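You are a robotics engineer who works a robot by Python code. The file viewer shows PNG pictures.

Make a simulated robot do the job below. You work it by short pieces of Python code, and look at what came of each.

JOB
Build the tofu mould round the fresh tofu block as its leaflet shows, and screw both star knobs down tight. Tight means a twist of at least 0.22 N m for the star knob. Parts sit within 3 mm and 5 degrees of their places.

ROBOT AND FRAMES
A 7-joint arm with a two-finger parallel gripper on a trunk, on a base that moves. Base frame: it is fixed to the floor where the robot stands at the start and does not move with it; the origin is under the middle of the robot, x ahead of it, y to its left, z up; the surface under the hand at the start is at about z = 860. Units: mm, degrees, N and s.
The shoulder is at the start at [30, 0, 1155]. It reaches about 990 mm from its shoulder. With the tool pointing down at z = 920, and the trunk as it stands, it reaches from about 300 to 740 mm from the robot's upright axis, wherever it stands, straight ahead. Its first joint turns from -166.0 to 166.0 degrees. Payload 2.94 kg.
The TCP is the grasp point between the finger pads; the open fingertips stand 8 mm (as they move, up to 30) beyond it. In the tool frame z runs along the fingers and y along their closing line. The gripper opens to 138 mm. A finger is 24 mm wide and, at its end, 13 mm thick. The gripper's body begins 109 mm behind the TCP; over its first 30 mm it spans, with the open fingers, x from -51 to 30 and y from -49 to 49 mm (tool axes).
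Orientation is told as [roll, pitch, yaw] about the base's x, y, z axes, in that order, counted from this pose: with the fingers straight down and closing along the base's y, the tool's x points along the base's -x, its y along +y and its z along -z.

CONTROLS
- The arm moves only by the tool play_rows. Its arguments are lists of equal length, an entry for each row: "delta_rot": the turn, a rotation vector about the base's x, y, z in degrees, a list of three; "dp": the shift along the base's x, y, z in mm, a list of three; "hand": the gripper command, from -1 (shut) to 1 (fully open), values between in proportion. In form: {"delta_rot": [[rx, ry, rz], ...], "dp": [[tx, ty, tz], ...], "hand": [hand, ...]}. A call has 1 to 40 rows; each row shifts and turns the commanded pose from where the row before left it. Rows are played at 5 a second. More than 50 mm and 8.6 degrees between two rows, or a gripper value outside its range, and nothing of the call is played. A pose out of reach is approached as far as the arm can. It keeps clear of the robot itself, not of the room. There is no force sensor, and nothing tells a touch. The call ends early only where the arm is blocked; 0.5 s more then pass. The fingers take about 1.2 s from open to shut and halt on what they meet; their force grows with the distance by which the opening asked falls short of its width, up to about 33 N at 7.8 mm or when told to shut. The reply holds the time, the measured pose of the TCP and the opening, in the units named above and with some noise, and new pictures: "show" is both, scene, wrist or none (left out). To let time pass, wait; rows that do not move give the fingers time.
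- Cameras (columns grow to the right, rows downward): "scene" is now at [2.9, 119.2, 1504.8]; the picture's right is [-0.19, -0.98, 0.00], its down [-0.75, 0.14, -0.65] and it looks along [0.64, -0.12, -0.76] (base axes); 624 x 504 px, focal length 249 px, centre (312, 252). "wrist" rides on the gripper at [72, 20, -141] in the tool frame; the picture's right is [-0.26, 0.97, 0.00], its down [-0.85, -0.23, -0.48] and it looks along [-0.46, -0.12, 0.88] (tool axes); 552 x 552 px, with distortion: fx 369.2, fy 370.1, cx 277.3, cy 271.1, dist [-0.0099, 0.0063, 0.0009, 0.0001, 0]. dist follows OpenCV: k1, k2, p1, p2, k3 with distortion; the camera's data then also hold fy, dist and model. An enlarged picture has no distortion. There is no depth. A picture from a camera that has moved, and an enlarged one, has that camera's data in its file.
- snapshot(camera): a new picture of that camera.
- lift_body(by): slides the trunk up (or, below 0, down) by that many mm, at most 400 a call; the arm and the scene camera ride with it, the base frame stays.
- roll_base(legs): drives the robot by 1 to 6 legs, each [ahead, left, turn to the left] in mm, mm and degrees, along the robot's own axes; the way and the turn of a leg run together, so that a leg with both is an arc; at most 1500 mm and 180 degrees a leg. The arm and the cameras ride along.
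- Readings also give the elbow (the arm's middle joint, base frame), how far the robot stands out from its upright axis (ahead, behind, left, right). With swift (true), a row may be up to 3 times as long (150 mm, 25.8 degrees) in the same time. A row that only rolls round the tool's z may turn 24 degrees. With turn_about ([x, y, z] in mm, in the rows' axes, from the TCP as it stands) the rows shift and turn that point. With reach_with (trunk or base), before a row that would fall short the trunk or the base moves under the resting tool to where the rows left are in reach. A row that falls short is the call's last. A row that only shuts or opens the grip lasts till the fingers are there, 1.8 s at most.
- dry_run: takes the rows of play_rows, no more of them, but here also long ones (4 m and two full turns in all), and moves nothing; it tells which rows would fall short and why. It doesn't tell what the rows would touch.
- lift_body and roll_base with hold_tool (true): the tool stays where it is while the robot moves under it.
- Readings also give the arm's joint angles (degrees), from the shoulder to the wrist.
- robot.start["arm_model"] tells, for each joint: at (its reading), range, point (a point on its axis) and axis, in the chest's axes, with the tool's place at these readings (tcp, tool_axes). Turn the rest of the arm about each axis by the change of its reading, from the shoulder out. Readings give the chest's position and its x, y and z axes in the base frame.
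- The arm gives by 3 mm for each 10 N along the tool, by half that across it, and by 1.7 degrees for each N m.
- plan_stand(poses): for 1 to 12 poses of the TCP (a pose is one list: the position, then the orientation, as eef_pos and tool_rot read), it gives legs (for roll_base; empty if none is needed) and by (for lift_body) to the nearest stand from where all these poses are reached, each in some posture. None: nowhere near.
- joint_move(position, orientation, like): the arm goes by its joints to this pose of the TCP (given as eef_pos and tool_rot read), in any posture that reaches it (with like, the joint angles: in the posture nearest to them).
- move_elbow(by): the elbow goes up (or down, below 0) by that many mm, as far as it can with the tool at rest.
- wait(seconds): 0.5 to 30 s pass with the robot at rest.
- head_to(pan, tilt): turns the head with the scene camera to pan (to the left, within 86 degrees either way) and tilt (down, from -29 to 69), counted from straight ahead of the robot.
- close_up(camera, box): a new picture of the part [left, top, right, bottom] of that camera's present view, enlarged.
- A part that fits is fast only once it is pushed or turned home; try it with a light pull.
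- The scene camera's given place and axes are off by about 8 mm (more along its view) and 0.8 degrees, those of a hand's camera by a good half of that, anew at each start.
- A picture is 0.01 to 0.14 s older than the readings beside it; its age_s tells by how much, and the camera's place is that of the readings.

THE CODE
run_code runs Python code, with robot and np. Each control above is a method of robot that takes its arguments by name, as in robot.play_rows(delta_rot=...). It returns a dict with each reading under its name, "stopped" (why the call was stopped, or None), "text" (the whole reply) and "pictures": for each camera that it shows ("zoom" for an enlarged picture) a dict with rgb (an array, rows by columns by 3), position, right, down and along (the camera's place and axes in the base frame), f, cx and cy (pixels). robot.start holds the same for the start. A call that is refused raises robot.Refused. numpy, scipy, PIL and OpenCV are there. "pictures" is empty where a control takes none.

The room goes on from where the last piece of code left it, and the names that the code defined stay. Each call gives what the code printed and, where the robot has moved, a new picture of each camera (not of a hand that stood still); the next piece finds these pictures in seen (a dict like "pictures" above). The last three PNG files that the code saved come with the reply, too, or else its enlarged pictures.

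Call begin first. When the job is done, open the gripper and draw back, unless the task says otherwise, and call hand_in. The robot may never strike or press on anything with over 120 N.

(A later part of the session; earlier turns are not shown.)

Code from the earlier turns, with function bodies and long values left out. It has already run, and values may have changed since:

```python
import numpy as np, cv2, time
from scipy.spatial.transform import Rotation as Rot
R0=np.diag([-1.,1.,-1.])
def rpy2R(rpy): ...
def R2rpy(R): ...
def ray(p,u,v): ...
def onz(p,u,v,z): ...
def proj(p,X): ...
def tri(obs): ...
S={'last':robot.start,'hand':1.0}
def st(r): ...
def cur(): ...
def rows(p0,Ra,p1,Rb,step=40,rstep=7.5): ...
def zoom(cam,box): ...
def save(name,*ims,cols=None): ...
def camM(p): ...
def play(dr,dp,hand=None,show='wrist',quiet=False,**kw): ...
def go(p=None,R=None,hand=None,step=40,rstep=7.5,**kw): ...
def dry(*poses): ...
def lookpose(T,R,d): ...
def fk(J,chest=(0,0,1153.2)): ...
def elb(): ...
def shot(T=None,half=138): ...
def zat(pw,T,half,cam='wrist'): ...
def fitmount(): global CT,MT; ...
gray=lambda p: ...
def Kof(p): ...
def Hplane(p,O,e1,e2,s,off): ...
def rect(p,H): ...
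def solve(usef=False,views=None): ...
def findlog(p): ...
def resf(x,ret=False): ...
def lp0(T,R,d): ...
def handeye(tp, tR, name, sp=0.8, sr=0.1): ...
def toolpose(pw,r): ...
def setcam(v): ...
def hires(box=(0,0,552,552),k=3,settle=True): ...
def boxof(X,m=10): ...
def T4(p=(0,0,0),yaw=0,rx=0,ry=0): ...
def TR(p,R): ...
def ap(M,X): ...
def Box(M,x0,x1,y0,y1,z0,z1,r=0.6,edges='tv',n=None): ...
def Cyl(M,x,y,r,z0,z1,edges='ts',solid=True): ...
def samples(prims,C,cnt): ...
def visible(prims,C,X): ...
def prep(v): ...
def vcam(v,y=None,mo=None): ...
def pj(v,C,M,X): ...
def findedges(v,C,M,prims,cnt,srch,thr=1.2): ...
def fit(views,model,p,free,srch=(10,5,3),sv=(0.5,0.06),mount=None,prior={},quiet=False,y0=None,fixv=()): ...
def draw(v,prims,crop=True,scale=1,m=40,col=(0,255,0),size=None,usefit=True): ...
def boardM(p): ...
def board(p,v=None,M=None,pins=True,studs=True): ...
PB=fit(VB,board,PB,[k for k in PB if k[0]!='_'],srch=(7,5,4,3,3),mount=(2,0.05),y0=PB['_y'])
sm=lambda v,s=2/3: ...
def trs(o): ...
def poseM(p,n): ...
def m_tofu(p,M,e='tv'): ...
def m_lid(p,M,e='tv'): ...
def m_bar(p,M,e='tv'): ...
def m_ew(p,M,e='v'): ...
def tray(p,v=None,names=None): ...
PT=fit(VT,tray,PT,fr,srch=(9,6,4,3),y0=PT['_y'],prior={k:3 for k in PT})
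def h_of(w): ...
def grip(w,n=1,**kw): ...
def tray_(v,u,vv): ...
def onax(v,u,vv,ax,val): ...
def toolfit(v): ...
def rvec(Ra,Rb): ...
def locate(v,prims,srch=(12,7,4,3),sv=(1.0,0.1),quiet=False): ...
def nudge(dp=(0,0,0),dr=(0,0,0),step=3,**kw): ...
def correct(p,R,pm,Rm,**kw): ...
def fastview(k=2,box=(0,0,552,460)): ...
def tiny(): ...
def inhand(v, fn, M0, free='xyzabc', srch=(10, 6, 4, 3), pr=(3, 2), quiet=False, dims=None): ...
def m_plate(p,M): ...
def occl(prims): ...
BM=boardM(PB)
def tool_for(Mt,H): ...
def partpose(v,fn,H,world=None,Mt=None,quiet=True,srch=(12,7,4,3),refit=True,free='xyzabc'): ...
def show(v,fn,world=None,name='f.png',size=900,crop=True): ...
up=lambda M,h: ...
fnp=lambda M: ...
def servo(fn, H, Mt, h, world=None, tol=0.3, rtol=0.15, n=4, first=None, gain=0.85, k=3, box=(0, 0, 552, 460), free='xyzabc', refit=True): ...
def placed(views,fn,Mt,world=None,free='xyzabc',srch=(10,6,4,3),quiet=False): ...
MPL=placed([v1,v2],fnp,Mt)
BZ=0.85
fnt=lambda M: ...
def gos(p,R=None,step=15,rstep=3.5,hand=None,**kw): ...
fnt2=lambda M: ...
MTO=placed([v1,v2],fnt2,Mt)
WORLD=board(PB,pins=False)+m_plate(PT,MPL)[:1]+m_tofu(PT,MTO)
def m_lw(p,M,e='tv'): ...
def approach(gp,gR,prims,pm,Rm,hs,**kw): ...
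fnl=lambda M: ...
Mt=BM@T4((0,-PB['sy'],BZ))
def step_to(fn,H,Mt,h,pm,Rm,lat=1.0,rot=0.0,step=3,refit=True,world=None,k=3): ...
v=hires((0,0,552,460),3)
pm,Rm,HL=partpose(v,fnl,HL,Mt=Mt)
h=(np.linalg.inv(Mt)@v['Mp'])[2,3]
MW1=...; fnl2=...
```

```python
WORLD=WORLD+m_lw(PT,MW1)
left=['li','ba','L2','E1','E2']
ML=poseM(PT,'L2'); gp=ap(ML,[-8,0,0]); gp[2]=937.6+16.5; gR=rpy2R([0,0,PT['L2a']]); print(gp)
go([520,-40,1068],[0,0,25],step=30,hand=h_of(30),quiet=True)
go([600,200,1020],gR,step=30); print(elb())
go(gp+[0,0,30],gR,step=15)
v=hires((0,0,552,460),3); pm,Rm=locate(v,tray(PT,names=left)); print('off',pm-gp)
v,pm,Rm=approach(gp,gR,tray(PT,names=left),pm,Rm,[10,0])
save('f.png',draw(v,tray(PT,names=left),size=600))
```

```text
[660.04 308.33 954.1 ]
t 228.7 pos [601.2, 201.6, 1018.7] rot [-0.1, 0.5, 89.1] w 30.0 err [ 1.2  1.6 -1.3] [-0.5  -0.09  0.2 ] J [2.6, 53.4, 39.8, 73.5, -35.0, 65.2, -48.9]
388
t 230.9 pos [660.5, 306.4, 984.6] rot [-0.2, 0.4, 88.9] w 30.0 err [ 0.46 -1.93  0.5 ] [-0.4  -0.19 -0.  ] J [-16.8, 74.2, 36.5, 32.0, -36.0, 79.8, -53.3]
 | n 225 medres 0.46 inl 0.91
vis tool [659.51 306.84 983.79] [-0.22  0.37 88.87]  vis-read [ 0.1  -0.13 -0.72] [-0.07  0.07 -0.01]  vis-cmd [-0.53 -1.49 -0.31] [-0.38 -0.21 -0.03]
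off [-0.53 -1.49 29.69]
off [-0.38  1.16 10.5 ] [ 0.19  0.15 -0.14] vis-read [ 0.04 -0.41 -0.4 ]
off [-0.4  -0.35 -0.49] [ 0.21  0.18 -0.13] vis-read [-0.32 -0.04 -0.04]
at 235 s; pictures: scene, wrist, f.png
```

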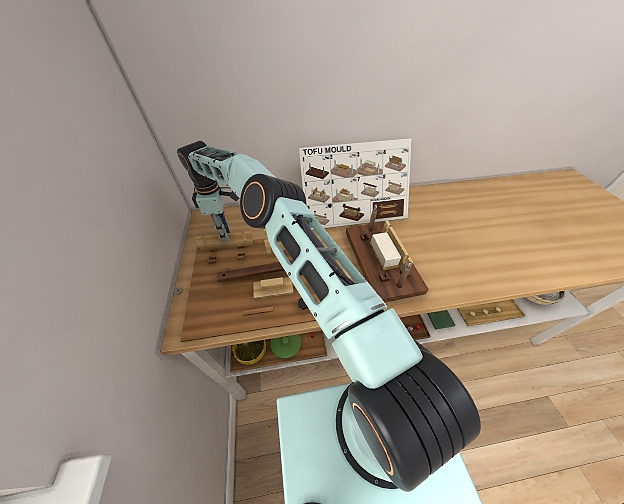

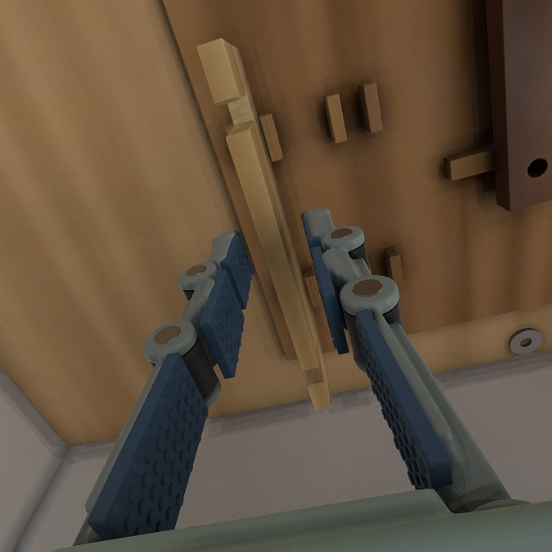

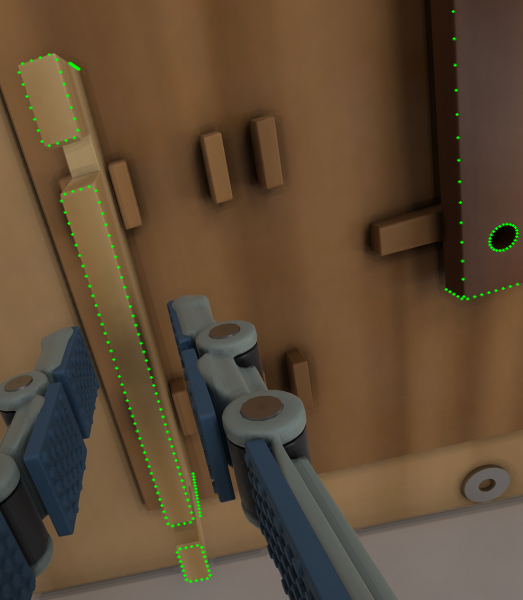

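```python
grip(14,n=2); grip(0,n=2)
nudge([0,0,25],step=4)
v=hires((100,0,452,460),4); HL=inhand(v,fnl,np.linalg.inv(TR(pm,Rm))@ML,pr=(1,0.5)); print(v['w'])
assert 9<v['w']<11
Mt=BM@T4((0,PB['sy'],BZ))
gos(S['cmdp']+[-60,-20,30],step=15,quiet=True)
gos(S['cmdp']+[-30,-30,70],step=25,quiet=True)
gos([520,0,1115],[0,0,30],step=35,rstep=7); print(elb())
p,R=tool_for(up(Mt,135),HL); gos(p,R,step=35,rstep=7)
p,R=tool_for(up(Mt,62),HL); gos(p,R,step=15)
v=hires((0,0,552,460),3); pm,Rm,HL=partpose(v,fnl,HL,Mt=Mt); show(v,fnl,size=800)
```

```text
t 235.5 pos [660.4, 308.3, 954.5] rot [0.1, -0.3, 88.8] w 14.0 err [-0.16 -0.36  0.59] [ 0.11  0.04 -0.27] J [-16.7, 76.6, 36.2, 32.0, -35.8, 77.2, -53.5]
t 236.5 pos [660.3, 308.3, 954.5] rot [0.1, -0.3, 88.8] w 9.8 err [-0.26 -0.36  0.59] [ 0.11  0.04 -0.27] J [-16.7, 76.6, 36.2, 32.0, -35.8, 77.2, -53.5]
t 238.2 pos [660.6, 308.2, 977.6] rot [0.1, -0.2, 88.8] w 9.8 err [ 0.04 -0.46 -1.31] [ 0.01  0.04 -0.27] J [-17.0, 75.1, 36.2, 30.7, -35.2, 79.8, -54.0]
x=0.20(0.07) y=0.72(0.05) z=0.30(0.17) a=0.60(0.05) b=-0.29(0.09) c=0.10(0.03) | n 142 medres 0.39 inl 0.82
in hand: pos [-8.29 -1.25 86.27] rot [ 0.78 -0.08 -0.03]
9.8
t 245.5 pos [521.2, 1.0, 1115.0] rot [-0.3, 0.2, 30.0] w 9.8 err [1.2 1.  0. ] [-0.36  0.02  0.  ] J [25.9, 26.6, 34.2, 97.7, -17.2, 61.0, -16.1]
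281
t 247.7 pos [491.2, -186.4, 1113.2] rot [0.4, 0.0, 2.0] w 9.8 err [ 1.31  0.18 -0.6 ] [-0.38 -0.1   0.23] J [40.4, 25.8, 23.6, 96.3, -11.1, 60.3, -15.3]
t 249.7 pos [491.7, -187.5, 1041.0] rot [0.4, -0.1, 2.0] w 9.8 err [ 1.81 -0.92  0.2 ] [-0.38 -0.2   0.23] J [40.1, 31.7, 23.2, 100.7, -15.0, 50.8, -12.4]
part vs place: d [ 0.09 -0.79 62.88] rot [-0.17 -0.03  0.3 ] | in hand [-8.15 -1.06 86.16] [ 0.55  0.03 -0.06] | vis-read [-0.3  -0.64  0.57] n 496
at 250 s; pictures: scene, wrist, f.png
```

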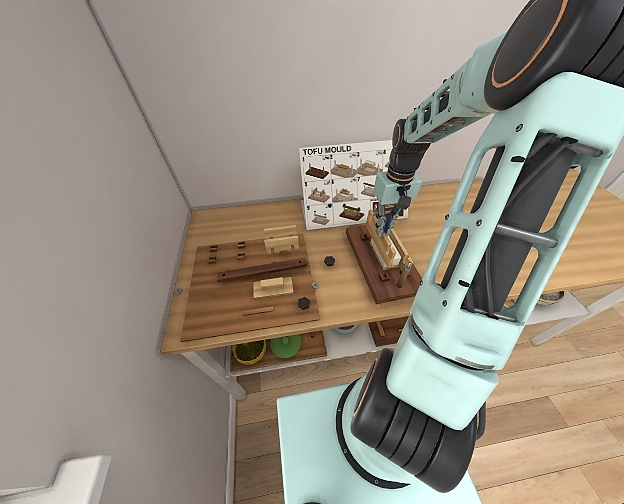

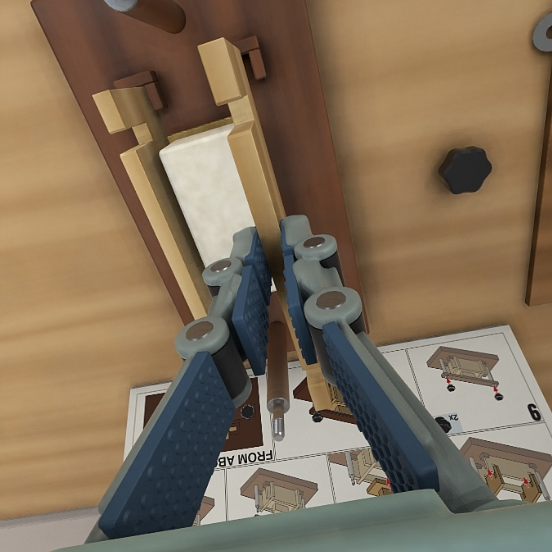

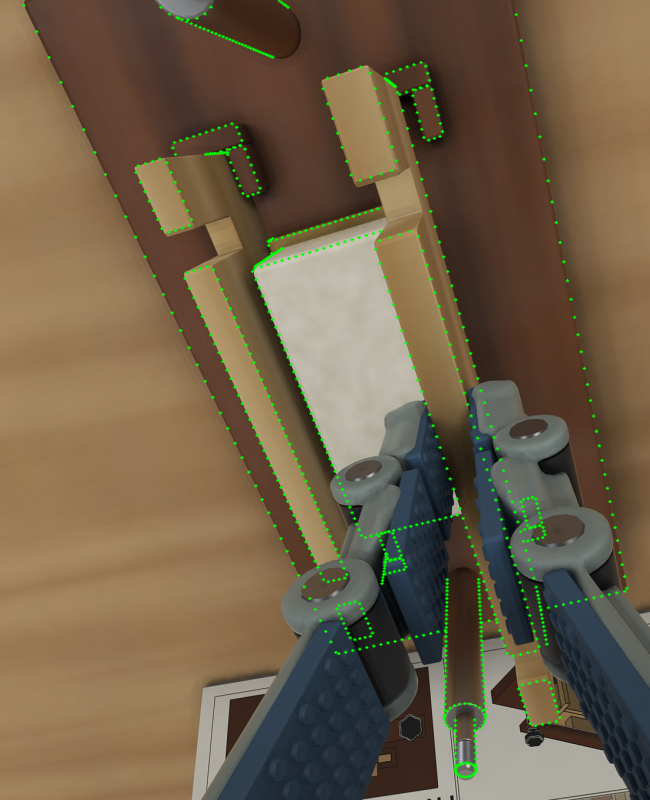

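```python
v,pm,Rm,HL=step_to(fnl,HL,Mt,54,pm,Rm,lat=0.9,rot=0.4,step=4)
v,pm,Rm,HL=step_to(fnl,HL,Mt,30,pm,Rm,lat=0.5,step=4)
v,pm,Rm,HL=step_to(fnl,HL,Mt,20,pm,Rm,lat=0.5,step=2.5)
v,pm,Rm,HL=step_to(fnl,HL,Mt,16,pm,Rm,lat=0.5,step=1.5)
save('f.png',zoom('wrist',[170,0,290,120]),zoom('scene',[340,205,444,289]))
```

```text
part vs place: d [ 0.44 -0.96 54.12] rot [-0.16  0.03 -0.21] | in hand [-8.14 -1.05 86.21] [ 0.54  0.04 -0.05] | vis-read [-0.28  0.35 -0.  ] n 507
part vs place: d [-0.61  0.39 30.48] rot [-0.14 -0.01 -0.2 ] | in hand [-8.15 -1.02 86.16] [ 0.52  0.03 -0.05] | vis-read [ 0.86 -0.03  0.95] n 474
part vs place: d [ 0.27  0.32 19.81] rot [-0.13  0.02 -0.21] | in hand [-8.14 -1.01 86.15] [ 0.51  0.04 -0.06] | vis-read [ 0.09 -1.13 -0.56] n 462
part vs place: d [ 1.2   0.15 16.02] rot [-0.12  0.   -0.21] | in hand [-8.12 -1.01 86.12] [ 0.51  0.06 -0.05] | vis-read [-0.31 -0.55  0.16] n 451
at 257 s; pictures: scene, wrist, f.png
```

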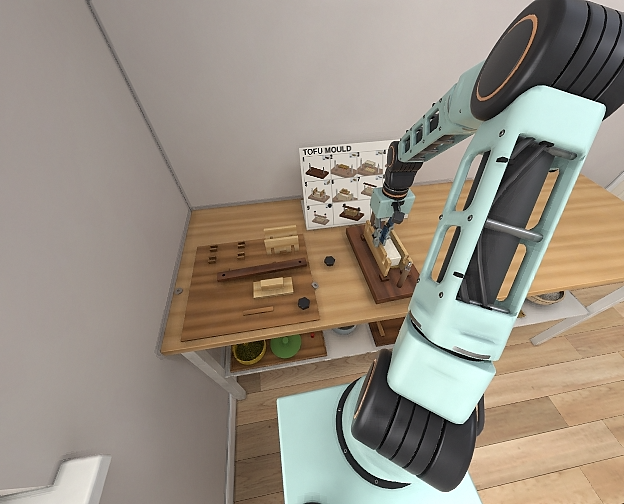

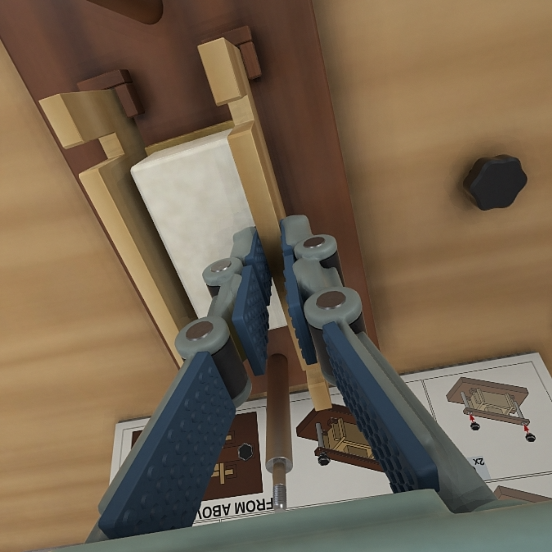

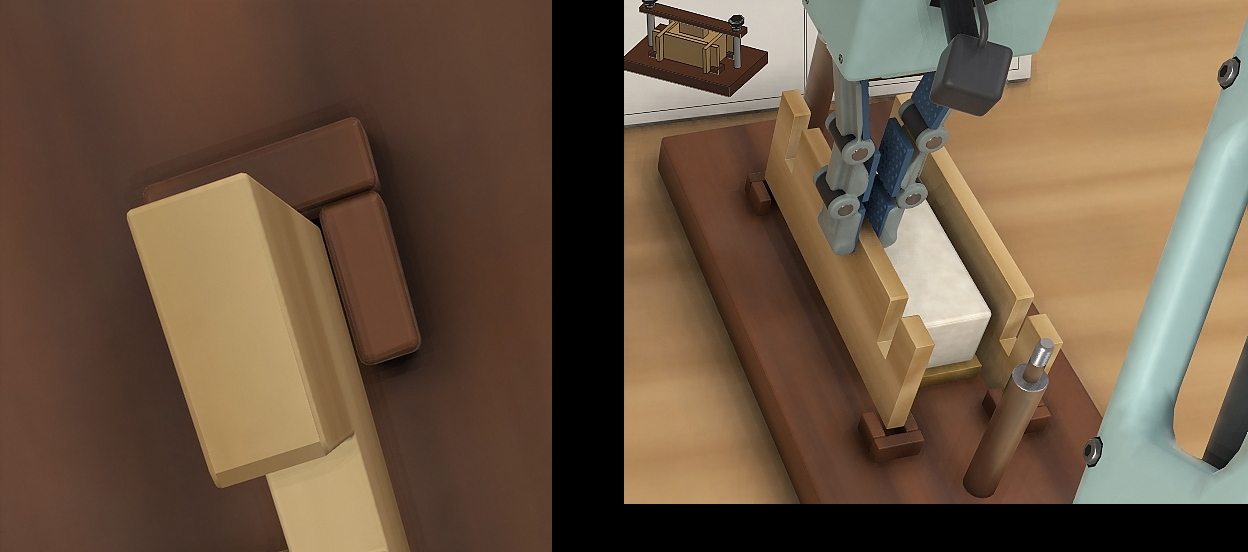

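```python
def rel(v,Mt): return (np.linalg.inv(Mt)@v['Mp'])[:3,3]
v,pm,Rm,HL=step_to(fnl,HL,Mt,14.6,pm,Rm,lat=0.65,step=1)
v,pm,Rm,HL=step_to(fnl,HL,Mt,11.5,pm,Rm,lat=0.4,step=1)
if rel(v,Mt)[2]<12.5:
    v,pm,Rm,HL=step_to(fnl,HL,Mt,7,pm,Rm,lat=0.3,step=1)
    if rel(v,Mt)[2]<8.2: v,pm,Rm,HL=step_to(fnl,HL,Mt,2,pm,Rm,lat=0.3,step=1.5)
print(S['cmdp']-pm); tiny()
```

```text
part vs place: d [ 0.26  0.37 14.79] rot [-0.11  0.02 -0.21] | in hand [-8.13 -0.99 86.14] [ 0.5   0.05 -0.06] | vis-read [-0.26 -0.19 -0.25] n 448
part vs place: d [-0.66  0.47 11.4 ] rot [-0.11  0.02 -0.21] | in hand [-8.12 -0.98 86.11] [ 0.49  0.06 -0.06] | vis-read [0.38 0.2  1.4 ] n 470
part vs place: d [-0.68 -0.04  6.5 ] rot [-0.17  0.02 -0.2 ] | in hand [-8.13 -0.97 86.08] [ 0.48  0.05 -0.07] | vis-read [-0.16  0.05 -0.15] n 469
part vs place: d [-0.14  0.22  1.76] rot [-0.15 -0.01 -0.15] | in hand [-8.15 -0.96 85.81] [ 0.51  0.04 -0.08] | vis-read [-0.09  0.87  0.09] n 428
[-0.37 -0.25 -0.17]
at 263 s; pictures: scene, wrist, x.png
```

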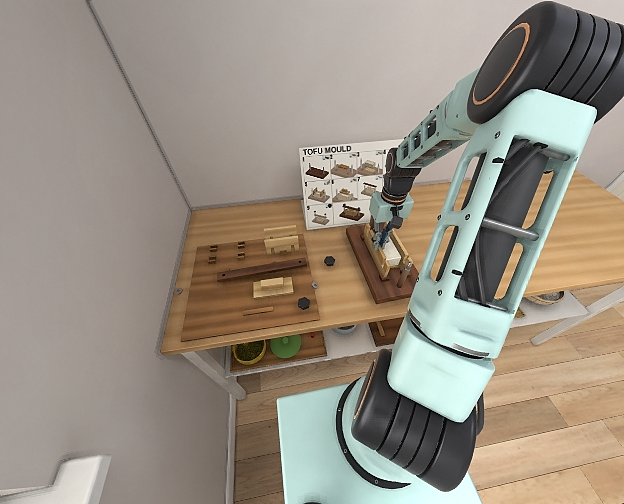

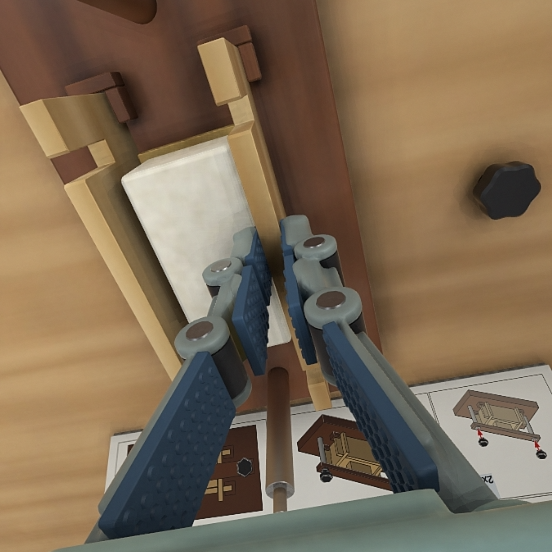

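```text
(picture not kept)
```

```python
nudge([0,-0.45,-2.2],step=0.8)
v=hires((0,0,552,460),3); pm,Rm,HL=partpose(v,fnl,HL,Mt=Mt); print(S['cmdp']-pm)
if rel(v,Mt)[2]<0.7:
    grip(24,n=2)
    nudge([0,0,40],step=8)
    go(S['cmdp']+[-10,-20,50],step=20,hand=1)
    v1=hires((0,0,552,460),3)
    go([500,-190,1075],[0,0,60],step=20)
    v2=hires((0,0,552,460),3)
    MW2=placed([v1,v2],fnl2,Mt)
    W0=board(PB,pins=False)+m_plate(PT,MPL)[:1]+m_tofu(PT,MTO)
    MW1=placed([v1,v2],fnl2,BM@T4((0,-PB['sy'],BZ)),world=W0+m_lw(PT,MW2))
    WORLD=W0+m_lw(PT,MW1)+m_lw(PT,MW2)
    save('f.png',draw(v2,WORLD,size=1000))
```

```text
t 263.5 pos [489.4, -185.9, 978.1] rot [0.4, 0.1, 1.5] w 9.8 err [0.12 0.77 0.4 ] [-0.45 -0.01 -0.15] J [37.7, 37.7, 20.3, 102.6, -17.6, 42.9, -9.9]
part vs place: d [-0.01  0.15  0.4 ] rot [-0.16 -0.05 -0.17] | in hand [-8.16 -0.97 85.71] [ 0.52  0.04 -0.08] | vis-read [0.15 0.09 0.38] n 431
[-0.45 -0.62 -0.9 ]
t 264.8 pos [489.4, -185.9, 978.0] rot [0.4, -0.2, 1.5] w 24.0 err [0.12 0.77 0.3 ] [-0.44 -0.31 -0.15] J [37.7, 37.7, 20.3, 102.6, -17.6, 42.9, -9.9]
t 266.3 pos [490.1, -187.0, 1018.4] rot [0.4, -0.2, 1.5] w 24.0 err [ 0.82 -0.33  0.7 ] [-0.44 -0.31 -0.15] J [38.9, 33.7, 21.6, 101.6, -15.4, 47.8, -11.6]
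t 267.4 pos [480.6, -206.7, 1067.9] rot [0.3, 0.1, 1.5] w 138.0 err [ 1.32 -0.03  0.2 ] [-0.55 -0.01 -0.15] J [42.2, 29.1, 22.6, 99.4, -12.9, 54.3, -16.0]
t 270.0 pos [500.8, -188.6, 1075.2] rot [-0.3, -0.1, 59.8] w 138.0 err [0.8 1.4 0.2] [-0.06 -0.31 -0.2 ] J [48.7, 32.8, 36.3, 96.9, -22.3, 57.4, -64.6]
x=0.06(0.13) y=0.39(0.16) z=-0.30(0.20) a=0.14(0.14) b=-0.16(0.13) c=-0.24(0.03) | n 1814 medres 0.23 inl 0.94
x=-0.26(0.11) y=-0.37(0.10) z=-0.11(0.20) a=-0.15(0.10) b=-0.10(0.11) c=0.01(0.03) | n 1814 medres 0.22 inl 0.94
at 270 s; pictures: scene, wrist, f.png
```

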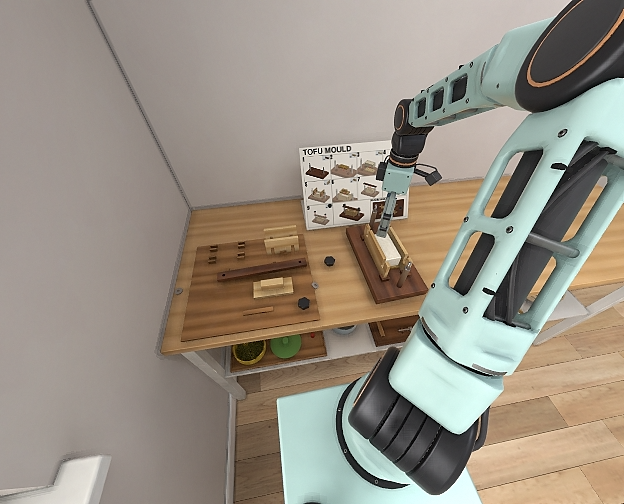

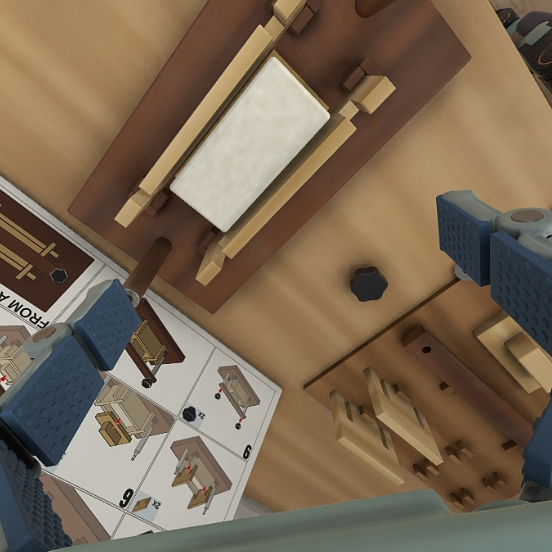

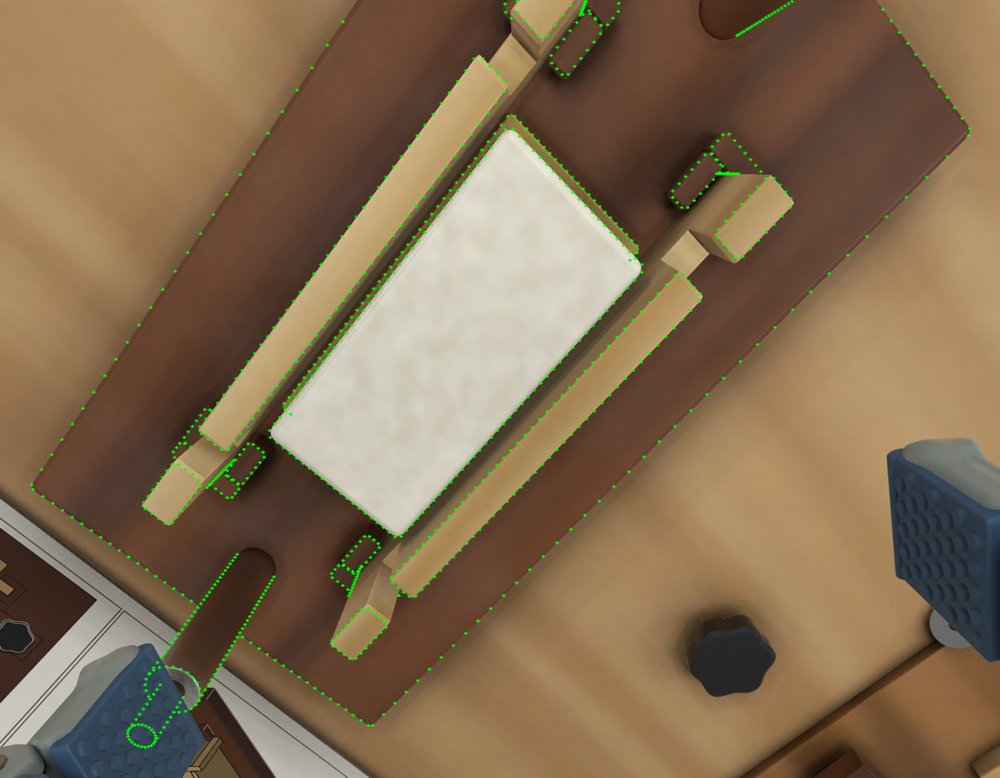

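```python
left=['li','ba','E1','E2']
ME=poseM(PT,'E1'); gp=ap(ME,[0,0,0]); gp[2]=937.6+16.5; gR=rpy2R([0,0,PT['E1a']]); print(gp)
go([550,-30,1060],gR,step=30,hand=h_of(30),quiet=True)
go(gp+[0,0,70],gR,step=30); print(elb())
go(gp+[0,0,30],gR,step=15)
v=hires((0,0,552,460),3); pm,Rm=locate(v,tray(PT,names=left)); print('off',pm-gp)
assert np.abs((pm-gp)[:2]).max()<4
v,pm,Rm=approach(gp,gR,tray(PT,names=left),pm,Rm,[10,0])
grip(14,n=2); grip(0,n=2)
nudge([0,0,25],step=4)
fne=lambda M:m_ew(PT,M,'vb')
v=hires((100,0,452,460),4); HE=inhand(v,fne,np.linalg.inv(TR(pm,Rm))@ME,pr=(1,0.5)); print(v['w'])
save('f.png',draw(v['hv'],fne(HE),size=900))
```

```text
[601.47 117.33 954.1 ]
t 273.7 pos [602.8, 117.7, 1025.7] rot [-0.3, 0.3, 88.8] w 29.8 err [1.33 0.37 1.6 ] [-0.31 -0.29 -0.13] J [11.8, 49.1, 38.6, 79.7, -32.5, 62.2, -56.6]
383
t 274.7 pos [603.8, 120.0, 984.6] rot [-0.4, 0.0, 88.8] w 29.8 err [2.33 2.67 0.5 ] [-0.01 -0.4  -0.14] J [11.6, 52.7, 38.1, 81.0, -35.4, 58.2, -54.6]
 | n 641 medres 0.53 inl 0.88
vis tool [601.87 117.85 985.34] [-0.43  0.04 88.85]  vis-read [ 0.03 -0.64 -0.19] [-0.05 -0.01  0.06]  vis-cmd [0.4  0.51 1.24] [-0.04 -0.43 -0.09]
off [ 0.4   0.51 31.24]
off [ 0.39 -0.43 10.22] [ 0.08  0.05 -0.08] vis-read [0.31 0.4  0.27]
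off [-0.99  0.49 -0.72] [ 0.08  0.03 -0.09] vis-read [-0.37  0.36  0.44]
t 279.4 pos [600.9, 117.1, 953.6] rot [0.1, -0.2, 88.7] w 13.9 err [ 0.61 -0.15  0.96] [ 0.24 -0.28 -0.41] J [10.9, 55.4, 36.6, 81.3, -36.5, 55.4, -54.1]
t 280.4 pos [600.9, 117.1, 953.5] rot [0.2, -0.2, 88.7] w 9.9 err [ 0.61 -0.15  0.86] [ 0.24 -0.18 -0.41] J [10.9, 55.4, 36.6, 81.3, -36.5, 55.4, -54.1]
t 282.1 pos [601.8, 119.6, 979.0] rot [0.1, -0.2, 88.7] w 9.9 err [1.51 2.35 1.36] [ 0.24 -0.28 -0.41] J [11.4, 53.2, 37.6, 80.9, -35.1, 57.8, -54.9]
x=-0.15(0.09) y=1.26(0.11) z=0.85(0.60) a=0.87(0.06) b=0.04(0.09) c=-0.04(0.04) | n 167 medres 0.34 inl 0.92
in hand: pos [ 0.5  -1.47 86.6 ] rot [ 0.89  0.12 -0.12]
9.9
at 283 s; pictures: scene, wrist, f.png
```

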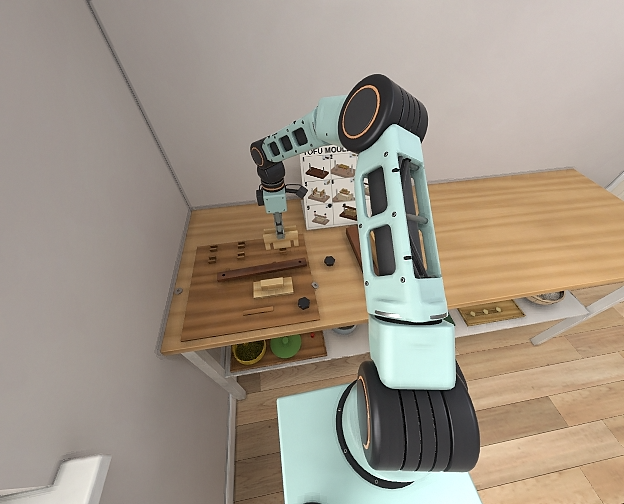

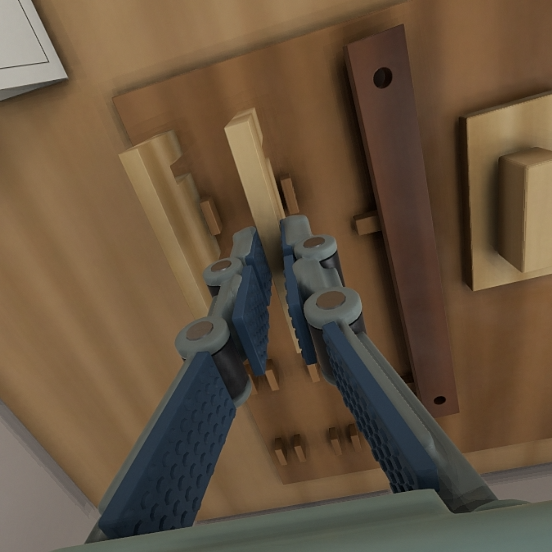

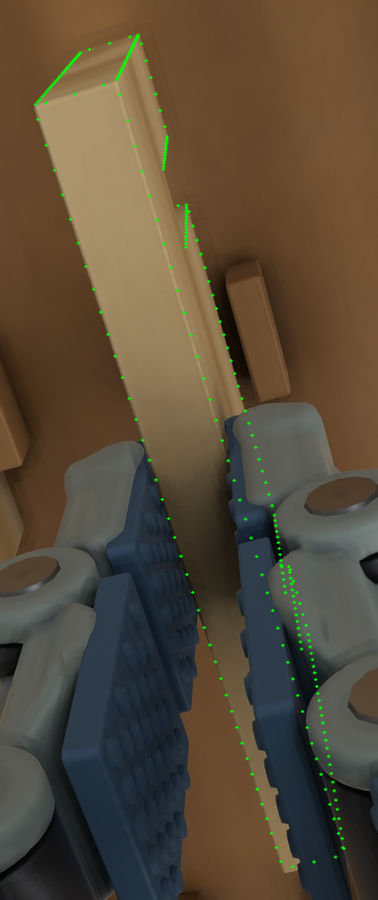

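```python
HE=inhand(v,fne,np.linalg.inv(TR(pm,Rm))@ME,pr=(1,0.5),free='xyabc')
im0=draw(v['hv'],fne(HE),size=900)
XS=69.4
Mt=BM@T4((XS-0.1,0,BZ),90)
gos(S['cmdp']+[-20,0,60],step=20,quiet=True)
gos([565,-30,1100],step=35,rstep=7); print(elb())
p,R=tool_for(up(Mt,120),HE); gos(p,R,step=30,rstep=7)
p,R=tool_for(up(Mt,80),HE); gos(p,R,step=15)
v=hires((0,0,552,460),3); pm,Rm,HE=partpose(v,fne,HE,Mt=Mt,free='xyabc'); save('f.png',im0,draw(v,WORLD+fne(v['Mp']),size=900))
```

```text
x=-0.08(0.08) y=1.41(0.04) a=0.93(0.05) b=0.00(0.09) c=-0.06(0.04) | n 173 medres 0.38 inl 0.91
in hand: pos [ 0.51 -1.42 85.75] rot [ 0.95  0.09 -0.15]
t 286.2 pos [565.9, -30.2, 1101.5] rot [0.0, -0.1, 88.9] w 9.9 err [ 0.9 -0.2  1.5] [ 0.13 -0.38 -0.21] J [32.9, 37.7, 43.9, 87.8, -27.6, 65.8, -72.3]
346
t 288.6 pos [569.9, -218.2, 1097.8] rot [0.8, 0.1, 91.6] w 9.9 err [ 1.45  1.63 -0.46] [-0.18 -0.16 -0.05] J [46.3, 44.9, 41.7, 75.0, -30.0, 71.8, -94.9]
t 290.0 pos [570.0, -218.5, 1060.2] rot [0.8, 0.2, 91.5] w 9.9 err [1.55 1.33 1.94] [-0.28 -0.16 -0.15] J [45.7, 47.3, 40.1, 77.5, -31.3, 67.2, -93.8]
part vs place: d [ 0.07 -0.8  81.45] rot [ 0.04  0.28 -0.28] | in hand [ 0.59 -1.34 85.75] [0.75 0.12 0.05] | vis-read [-0.09  0.11 -0.35] n 735
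at 291 s; pictures: scene, wrist, f.png
```

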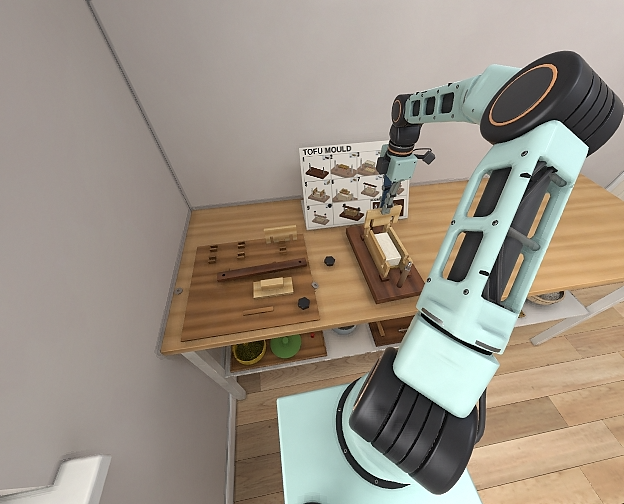

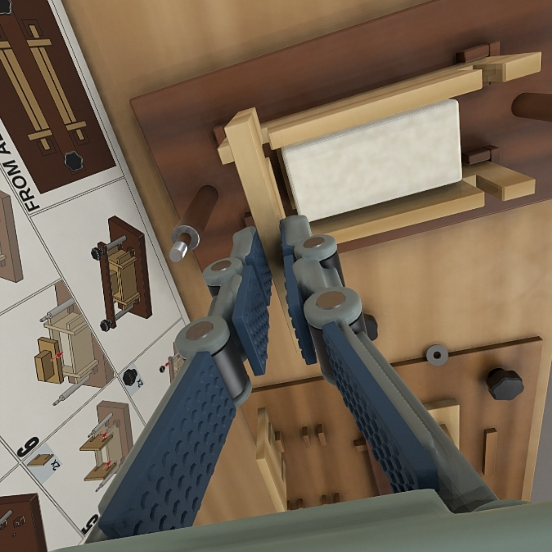

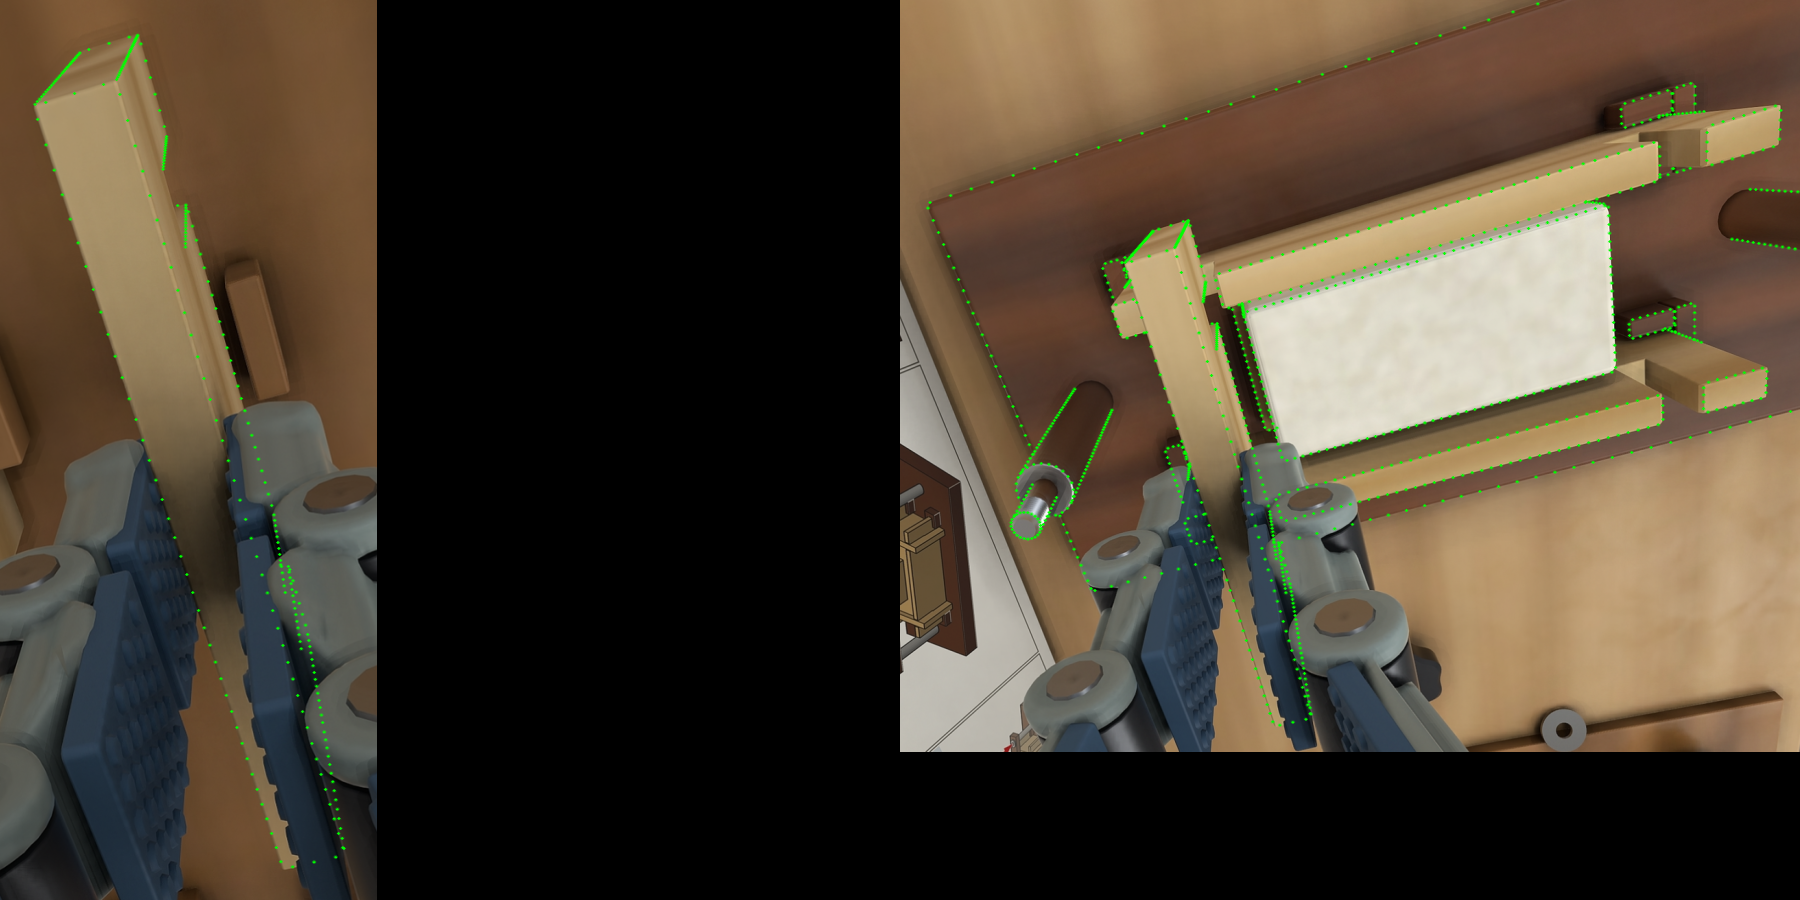

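```python
def mkH(pos,rv): return TR(pos,Rot.from_rotvec(rv,degrees=True).as_matrix()@R0)
HE=mkH([0.55,-1.38,85.75],[0.85,0.1,-0.05])
for h,lat,stp in [(72,0.7,3),(55,0.5,4),(42,0.5,3),(37,0.5,1.5)]:
    v,pm,Rm,HE=step_to(fne,HE,Mt,h,pm,Rm,lat=lat,step=stp,refit=False)
save('f.png',zoom('wrist',[200,80,320,200]),zoom('scene',[335,185,439,269]))
```

```text
part vs place: d [ 0.58 -0.42 71.68] rot [-0.22 -0.2  -0.18] | in hand [ 0.55 -1.38 85.75] [ 0.85  0.1  -0.05] | vis-read [-0.28  0.48  1.09] n 710
part vs place: d [ 0.19 -0.22 55.43] rot [-0.23 -0.21 -0.18] | in hand [ 0.55 -1.38 85.75] [ 0.85  0.1  -0.05] | vis-read [-0.53  0.32 -0.07] n 666
part vs place: d [ 0.11 -0.21 41.89] rot [-0.23 -0.19 -0.19] | in hand [ 0.55 -1.38 85.75] [ 0.85  0.1  -0.05] | vis-read [ 0.37 -0.15  0.44] n 627
part vs place: d [ 0.   -0.18 37.49] rot [-0.19 -0.18 -0.17] | in hand [ 0.55 -1.38 85.75] [ 0.85  0.1  -0.05] | vis-read [-0.07 -0.54 -0.31] n 629
at 298 s; pictures: scene, wrist, f.png
```

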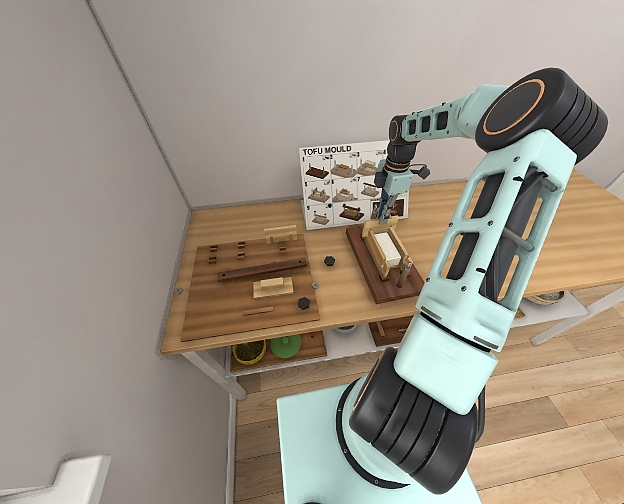

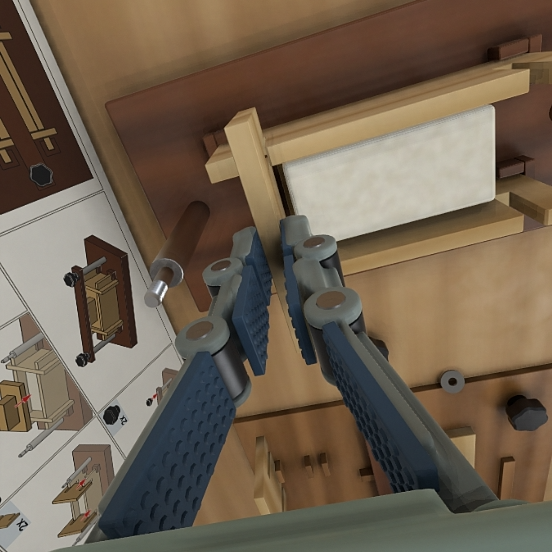

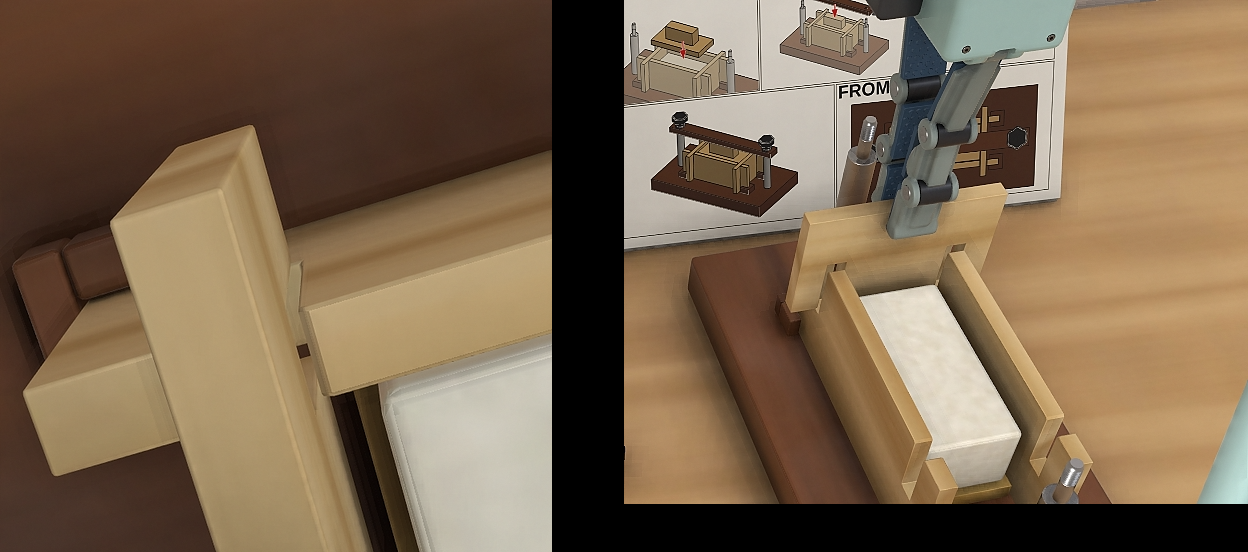

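```python
def descend(fn,H,Mt,hs,pm,Rm,lat=0.3,step=1.5,lag=1.3,world=None):
    for h in hs:
        v,pm,Rm,H=step_to(fn,H,Mt,h,pm,Rm,lat=lat,step=step,refit=False,world=world)
        if rel(v,Mt)[2]>h+lag: print('hangs at',rel(v,Mt)[2],'for',h); return v,pm,Rm,False
    return v,pm,Rm,True
v,pm,Rm,ok=descend(fne,HE,Mt,[33,29,24,18,12,7,2.5,-0.4],pm,Rm)
print(ok,S['cmdp']-pm); inhand(v,fne,HE,free='xyabc',pr=(1,.5)); tiny()
```

```text
part vs place: d [-0.11 -0.18 33.23] rot [-0.2  -0.19 -0.17] | in hand [ 0.55 -1.38 85.75] [ 0.85  0.1  -0.05] | vis-read [0.04 0.63 1.  ] n 614
part vs place: d [-0.26 -0.39 28.99] rot [-0.22 -0.19 -0.18] | in hand [ 0.55 -1.38 85.75] [ 0.85  0.1  -0.05] | vis-read [-0.25  0.47  0.66] n 587
part vs place: d [ 0.2  -0.66 23.69] rot [-0.21 -0.21 -0.17] | in hand [ 0.55 -1.38 85.75] [ 0.85  0.1  -0.05] | vis-read [-0.03  0.05  0.12] n 565
part vs place: d [ 0.45 -0.43 17.94] rot [-0.23 -0.31 -0.15] | in hand [ 0.55 -1.38 85.75] [ 0.85  0.1  -0.05] | vis-read [-0.2  -0.15  0.77] n 546
part vs place: d [ 0.45 -0.48 11.95] rot [-0.24 -0.32 -0.16] | in hand [ 0.55 -1.38 85.75] [ 0.85  0.1  -0.05] | vis-read [-0.05  0.16  0.28] n 529
part vs place: d [ 0.39 -0.17  7.02] rot [-0.24 -0.29 -0.17] | in hand [ 0.55 -1.38 85.75] [ 0.85  0.1  -0.05] | vis-read [-0.42 -0.01  0.62] n 520
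part vs place: d [ 0.25 -0.2   2.44] rot [-0.23 -0.26 -0.19] | in hand [ 0.55 -1.38 85.75] [ 0.85  0.1  -0.05] | vis-read [ 0.48 -0.32  0.07] n 512
part vs place: d [ 0.16 -0.25  0.03] rot [-0.22 -0.24 -0.19] | in hand [ 0.55 -1.38 85.75] [ 0.85  0.1  -0.05] | vis-read [ 0.63 -0.06  0.74] n 516
True [-1.6  -0.8  -2.12]
x=0.01(0.10) y=-0.01(0.06) a=-0.24(0.07) b=-0.02(0.11) c=-0.12(0.05) | n 164 medres 0.35 inl 0.87
in hand: pos [ 0.53 -1.03 85.76] rot [ 0.61  0.08 -0.17]
at 310 s; pictures: scene, wrist, x.png
```

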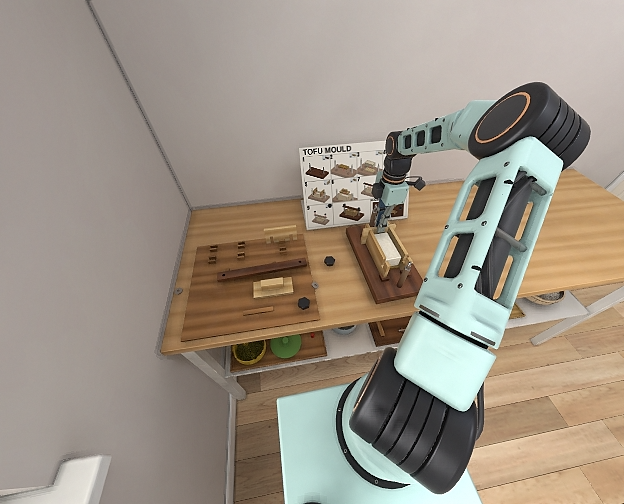

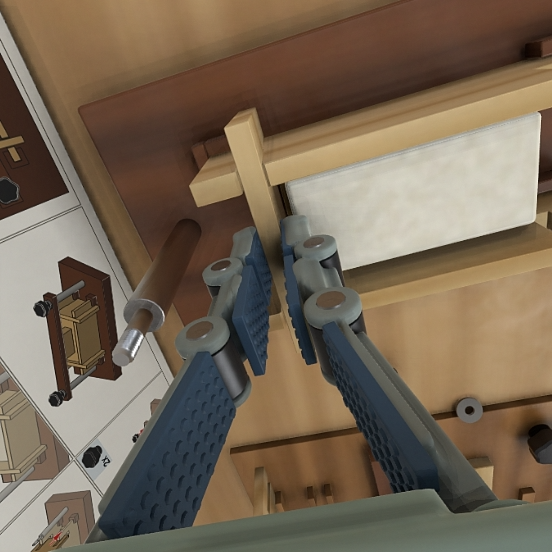

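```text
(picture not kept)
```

```python
grip(22,n=2)
nudge([0,0,40],step=8)
go(S['cmdp']+[-30,0,50],step=20,hand=h_of(30))
v1=hires((0,0,552,460),3)
fne2=lambda M:m_ew(PT,M)
ME1=placed([v1],fne2,Mt,free='xyzc'); WORLD=WORLD+m_ew(PT,ME1)
im0=draw(v1,WORLD,size=800)
left=['li','ba','E2']
ME=poseM(PT,'E2'); gp=ap(ME,[0,0,0]); gp[2]=937.6+16.5; gR=rpy2R([0,0,PT['E2a']]); print(gp)
go([570,-30,1070],gR,step=30,quiet=True)
go(gp+[0,0,70],gR,step=30); print(elb())
go(gp+[0,0,30],gR,step=15)
v=hires((0,0,552,460),3); pm,Rm=locate(v,tray(PT,names=left)); print('off',pm-gp)
assert np.abs((pm-gp)[:2]).max()<4
v,pm,Rm=approach(gp,gR,tray(PT,names=left),pm,Rm,[10,0])
grip(14,n=2); grip(0,n=2)
nudge([0,0,25],step=4)
v=hires((100,0,452,460),4); HE=inhand(v,fne,np.linalg.inv(TR(pm,Rm))@ME,pr=(1,0.5),free='xyabc'); print(v['w'])
save('f.png',im0,draw(v['hv'],fne(HE),size=800))
```

```text
t 310.6 pos [568.6, -219.2, 978.0] rot [0.6, -0.2, 91.6] w 22.0 err [1.95 1.62 1.83] [ 0.13 -0.35 -0.05] J [44.5, 53.3, 36.6, 80.3, -34.1, 58.4, -92.2]
t 312.0 pos [569.1, -219.7, 1017.6] rot [0.5, -0.2, 91.6] w 22.0 err [2.45 1.12 1.43] [ 0.13 -0.45 -0.05] J [45.8, 50.3, 39.0, 79.4, -33.0, 62.6, -93.0]
t 313.1 pos [539.4, -219.8, 1068.2] rot [0.4, -0.3, 91.6] w 29.9 err [2.75 1.02 2.03] [ 0.23 -0.55 -0.05] J [50.1, 42.6, 41.5, 84.7, -29.7, 64.6, -94.6]
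x=-0.17(0.08) y=0.15(0.10) z=-0.35(0.49) c=-0.28(0.09) | n 947 medres 0.33 inl 0.88
[656.46 116.26 954.1 ]
t 317.0 pos [657.3, 118.6, 1028.2] rot [-0.1, 0.1, 89.2] w 29.9 err [0.84 2.34 4.1 ] [-0.1  -0.1   0.27] J [7.6, 57.2, 37.3, 62.4, -33.0, 69.9, -61.7]
416
t 318.0 pos [659.1, 118.6, 987.2] rot [-0.4, -0.2, 89.1] w 29.9 err [2.64 2.34 3.1 ] [ 0.19 -0.4   0.17] J [7.9, 60.4, 37.5, 63.8, -35.4, 66.0, -60.3]
 | n 389 medres 0.47 inl 0.89
vis tool [658.31 117.85 986.99] [-0.26 -0.09 89.08]  vis-read [-0.12  0.06  0.07] [-0.01  0.09  0.  ]  vis-cmd [1.85 1.59 2.89] [ 0.08 -0.26  0.15]
off [ 1.85  1.59 32.89]
off [ 0.91 -1.01  9.07] [ 0.08 -0.26 -0.35] vis-read [ 0.51 -0.2  -0.13]
off [-0.84  0.55 -0.94] [0.18 0.23 0.17] vis-read [ 0.    0.49 -0.71]
t 322.6 pos [656.1, 116.9, 954.4] rot [0.3, 0.0, 89.1] w 14.2 err [2.81 1.21 2.26] [ 0.17 -0.22 -0.03] J [7.4, 63.0, 36.2, 64.2, -36.1, 63.5, -60.0]
t 323.6 pos [656.1, 116.8, 954.4] rot [0.3, 0.0, 89.1] w 9.9 err [2.81 1.11 2.26] [ 0.17 -0.22 -0.03] J [7.4, 63.0, 36.2, 64.2, -36.1, 63.5, -60.0]
t 325.4 pos [655.6, 116.7, 979.2] rot [0.3, 0.0, 89.1] w 9.9 err [2.31 1.01 2.06] [ 0.17 -0.22 -0.03] J [7.6, 60.9, 36.8, 63.9, -35.0, 65.8, -60.5]
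x=-0.28(0.09) y=1.47(0.04) a=0.98(0.05) b=-0.30(0.09) c=-0.20(0.05) | n 173 medres 0.49 inl 0.83
in hand: pos [ 0.07 -1.59 85.51] rot [ 1.22 -0.12 -0.03]
9.9
at 326 s; pictures: scene, wrist, f.png
```

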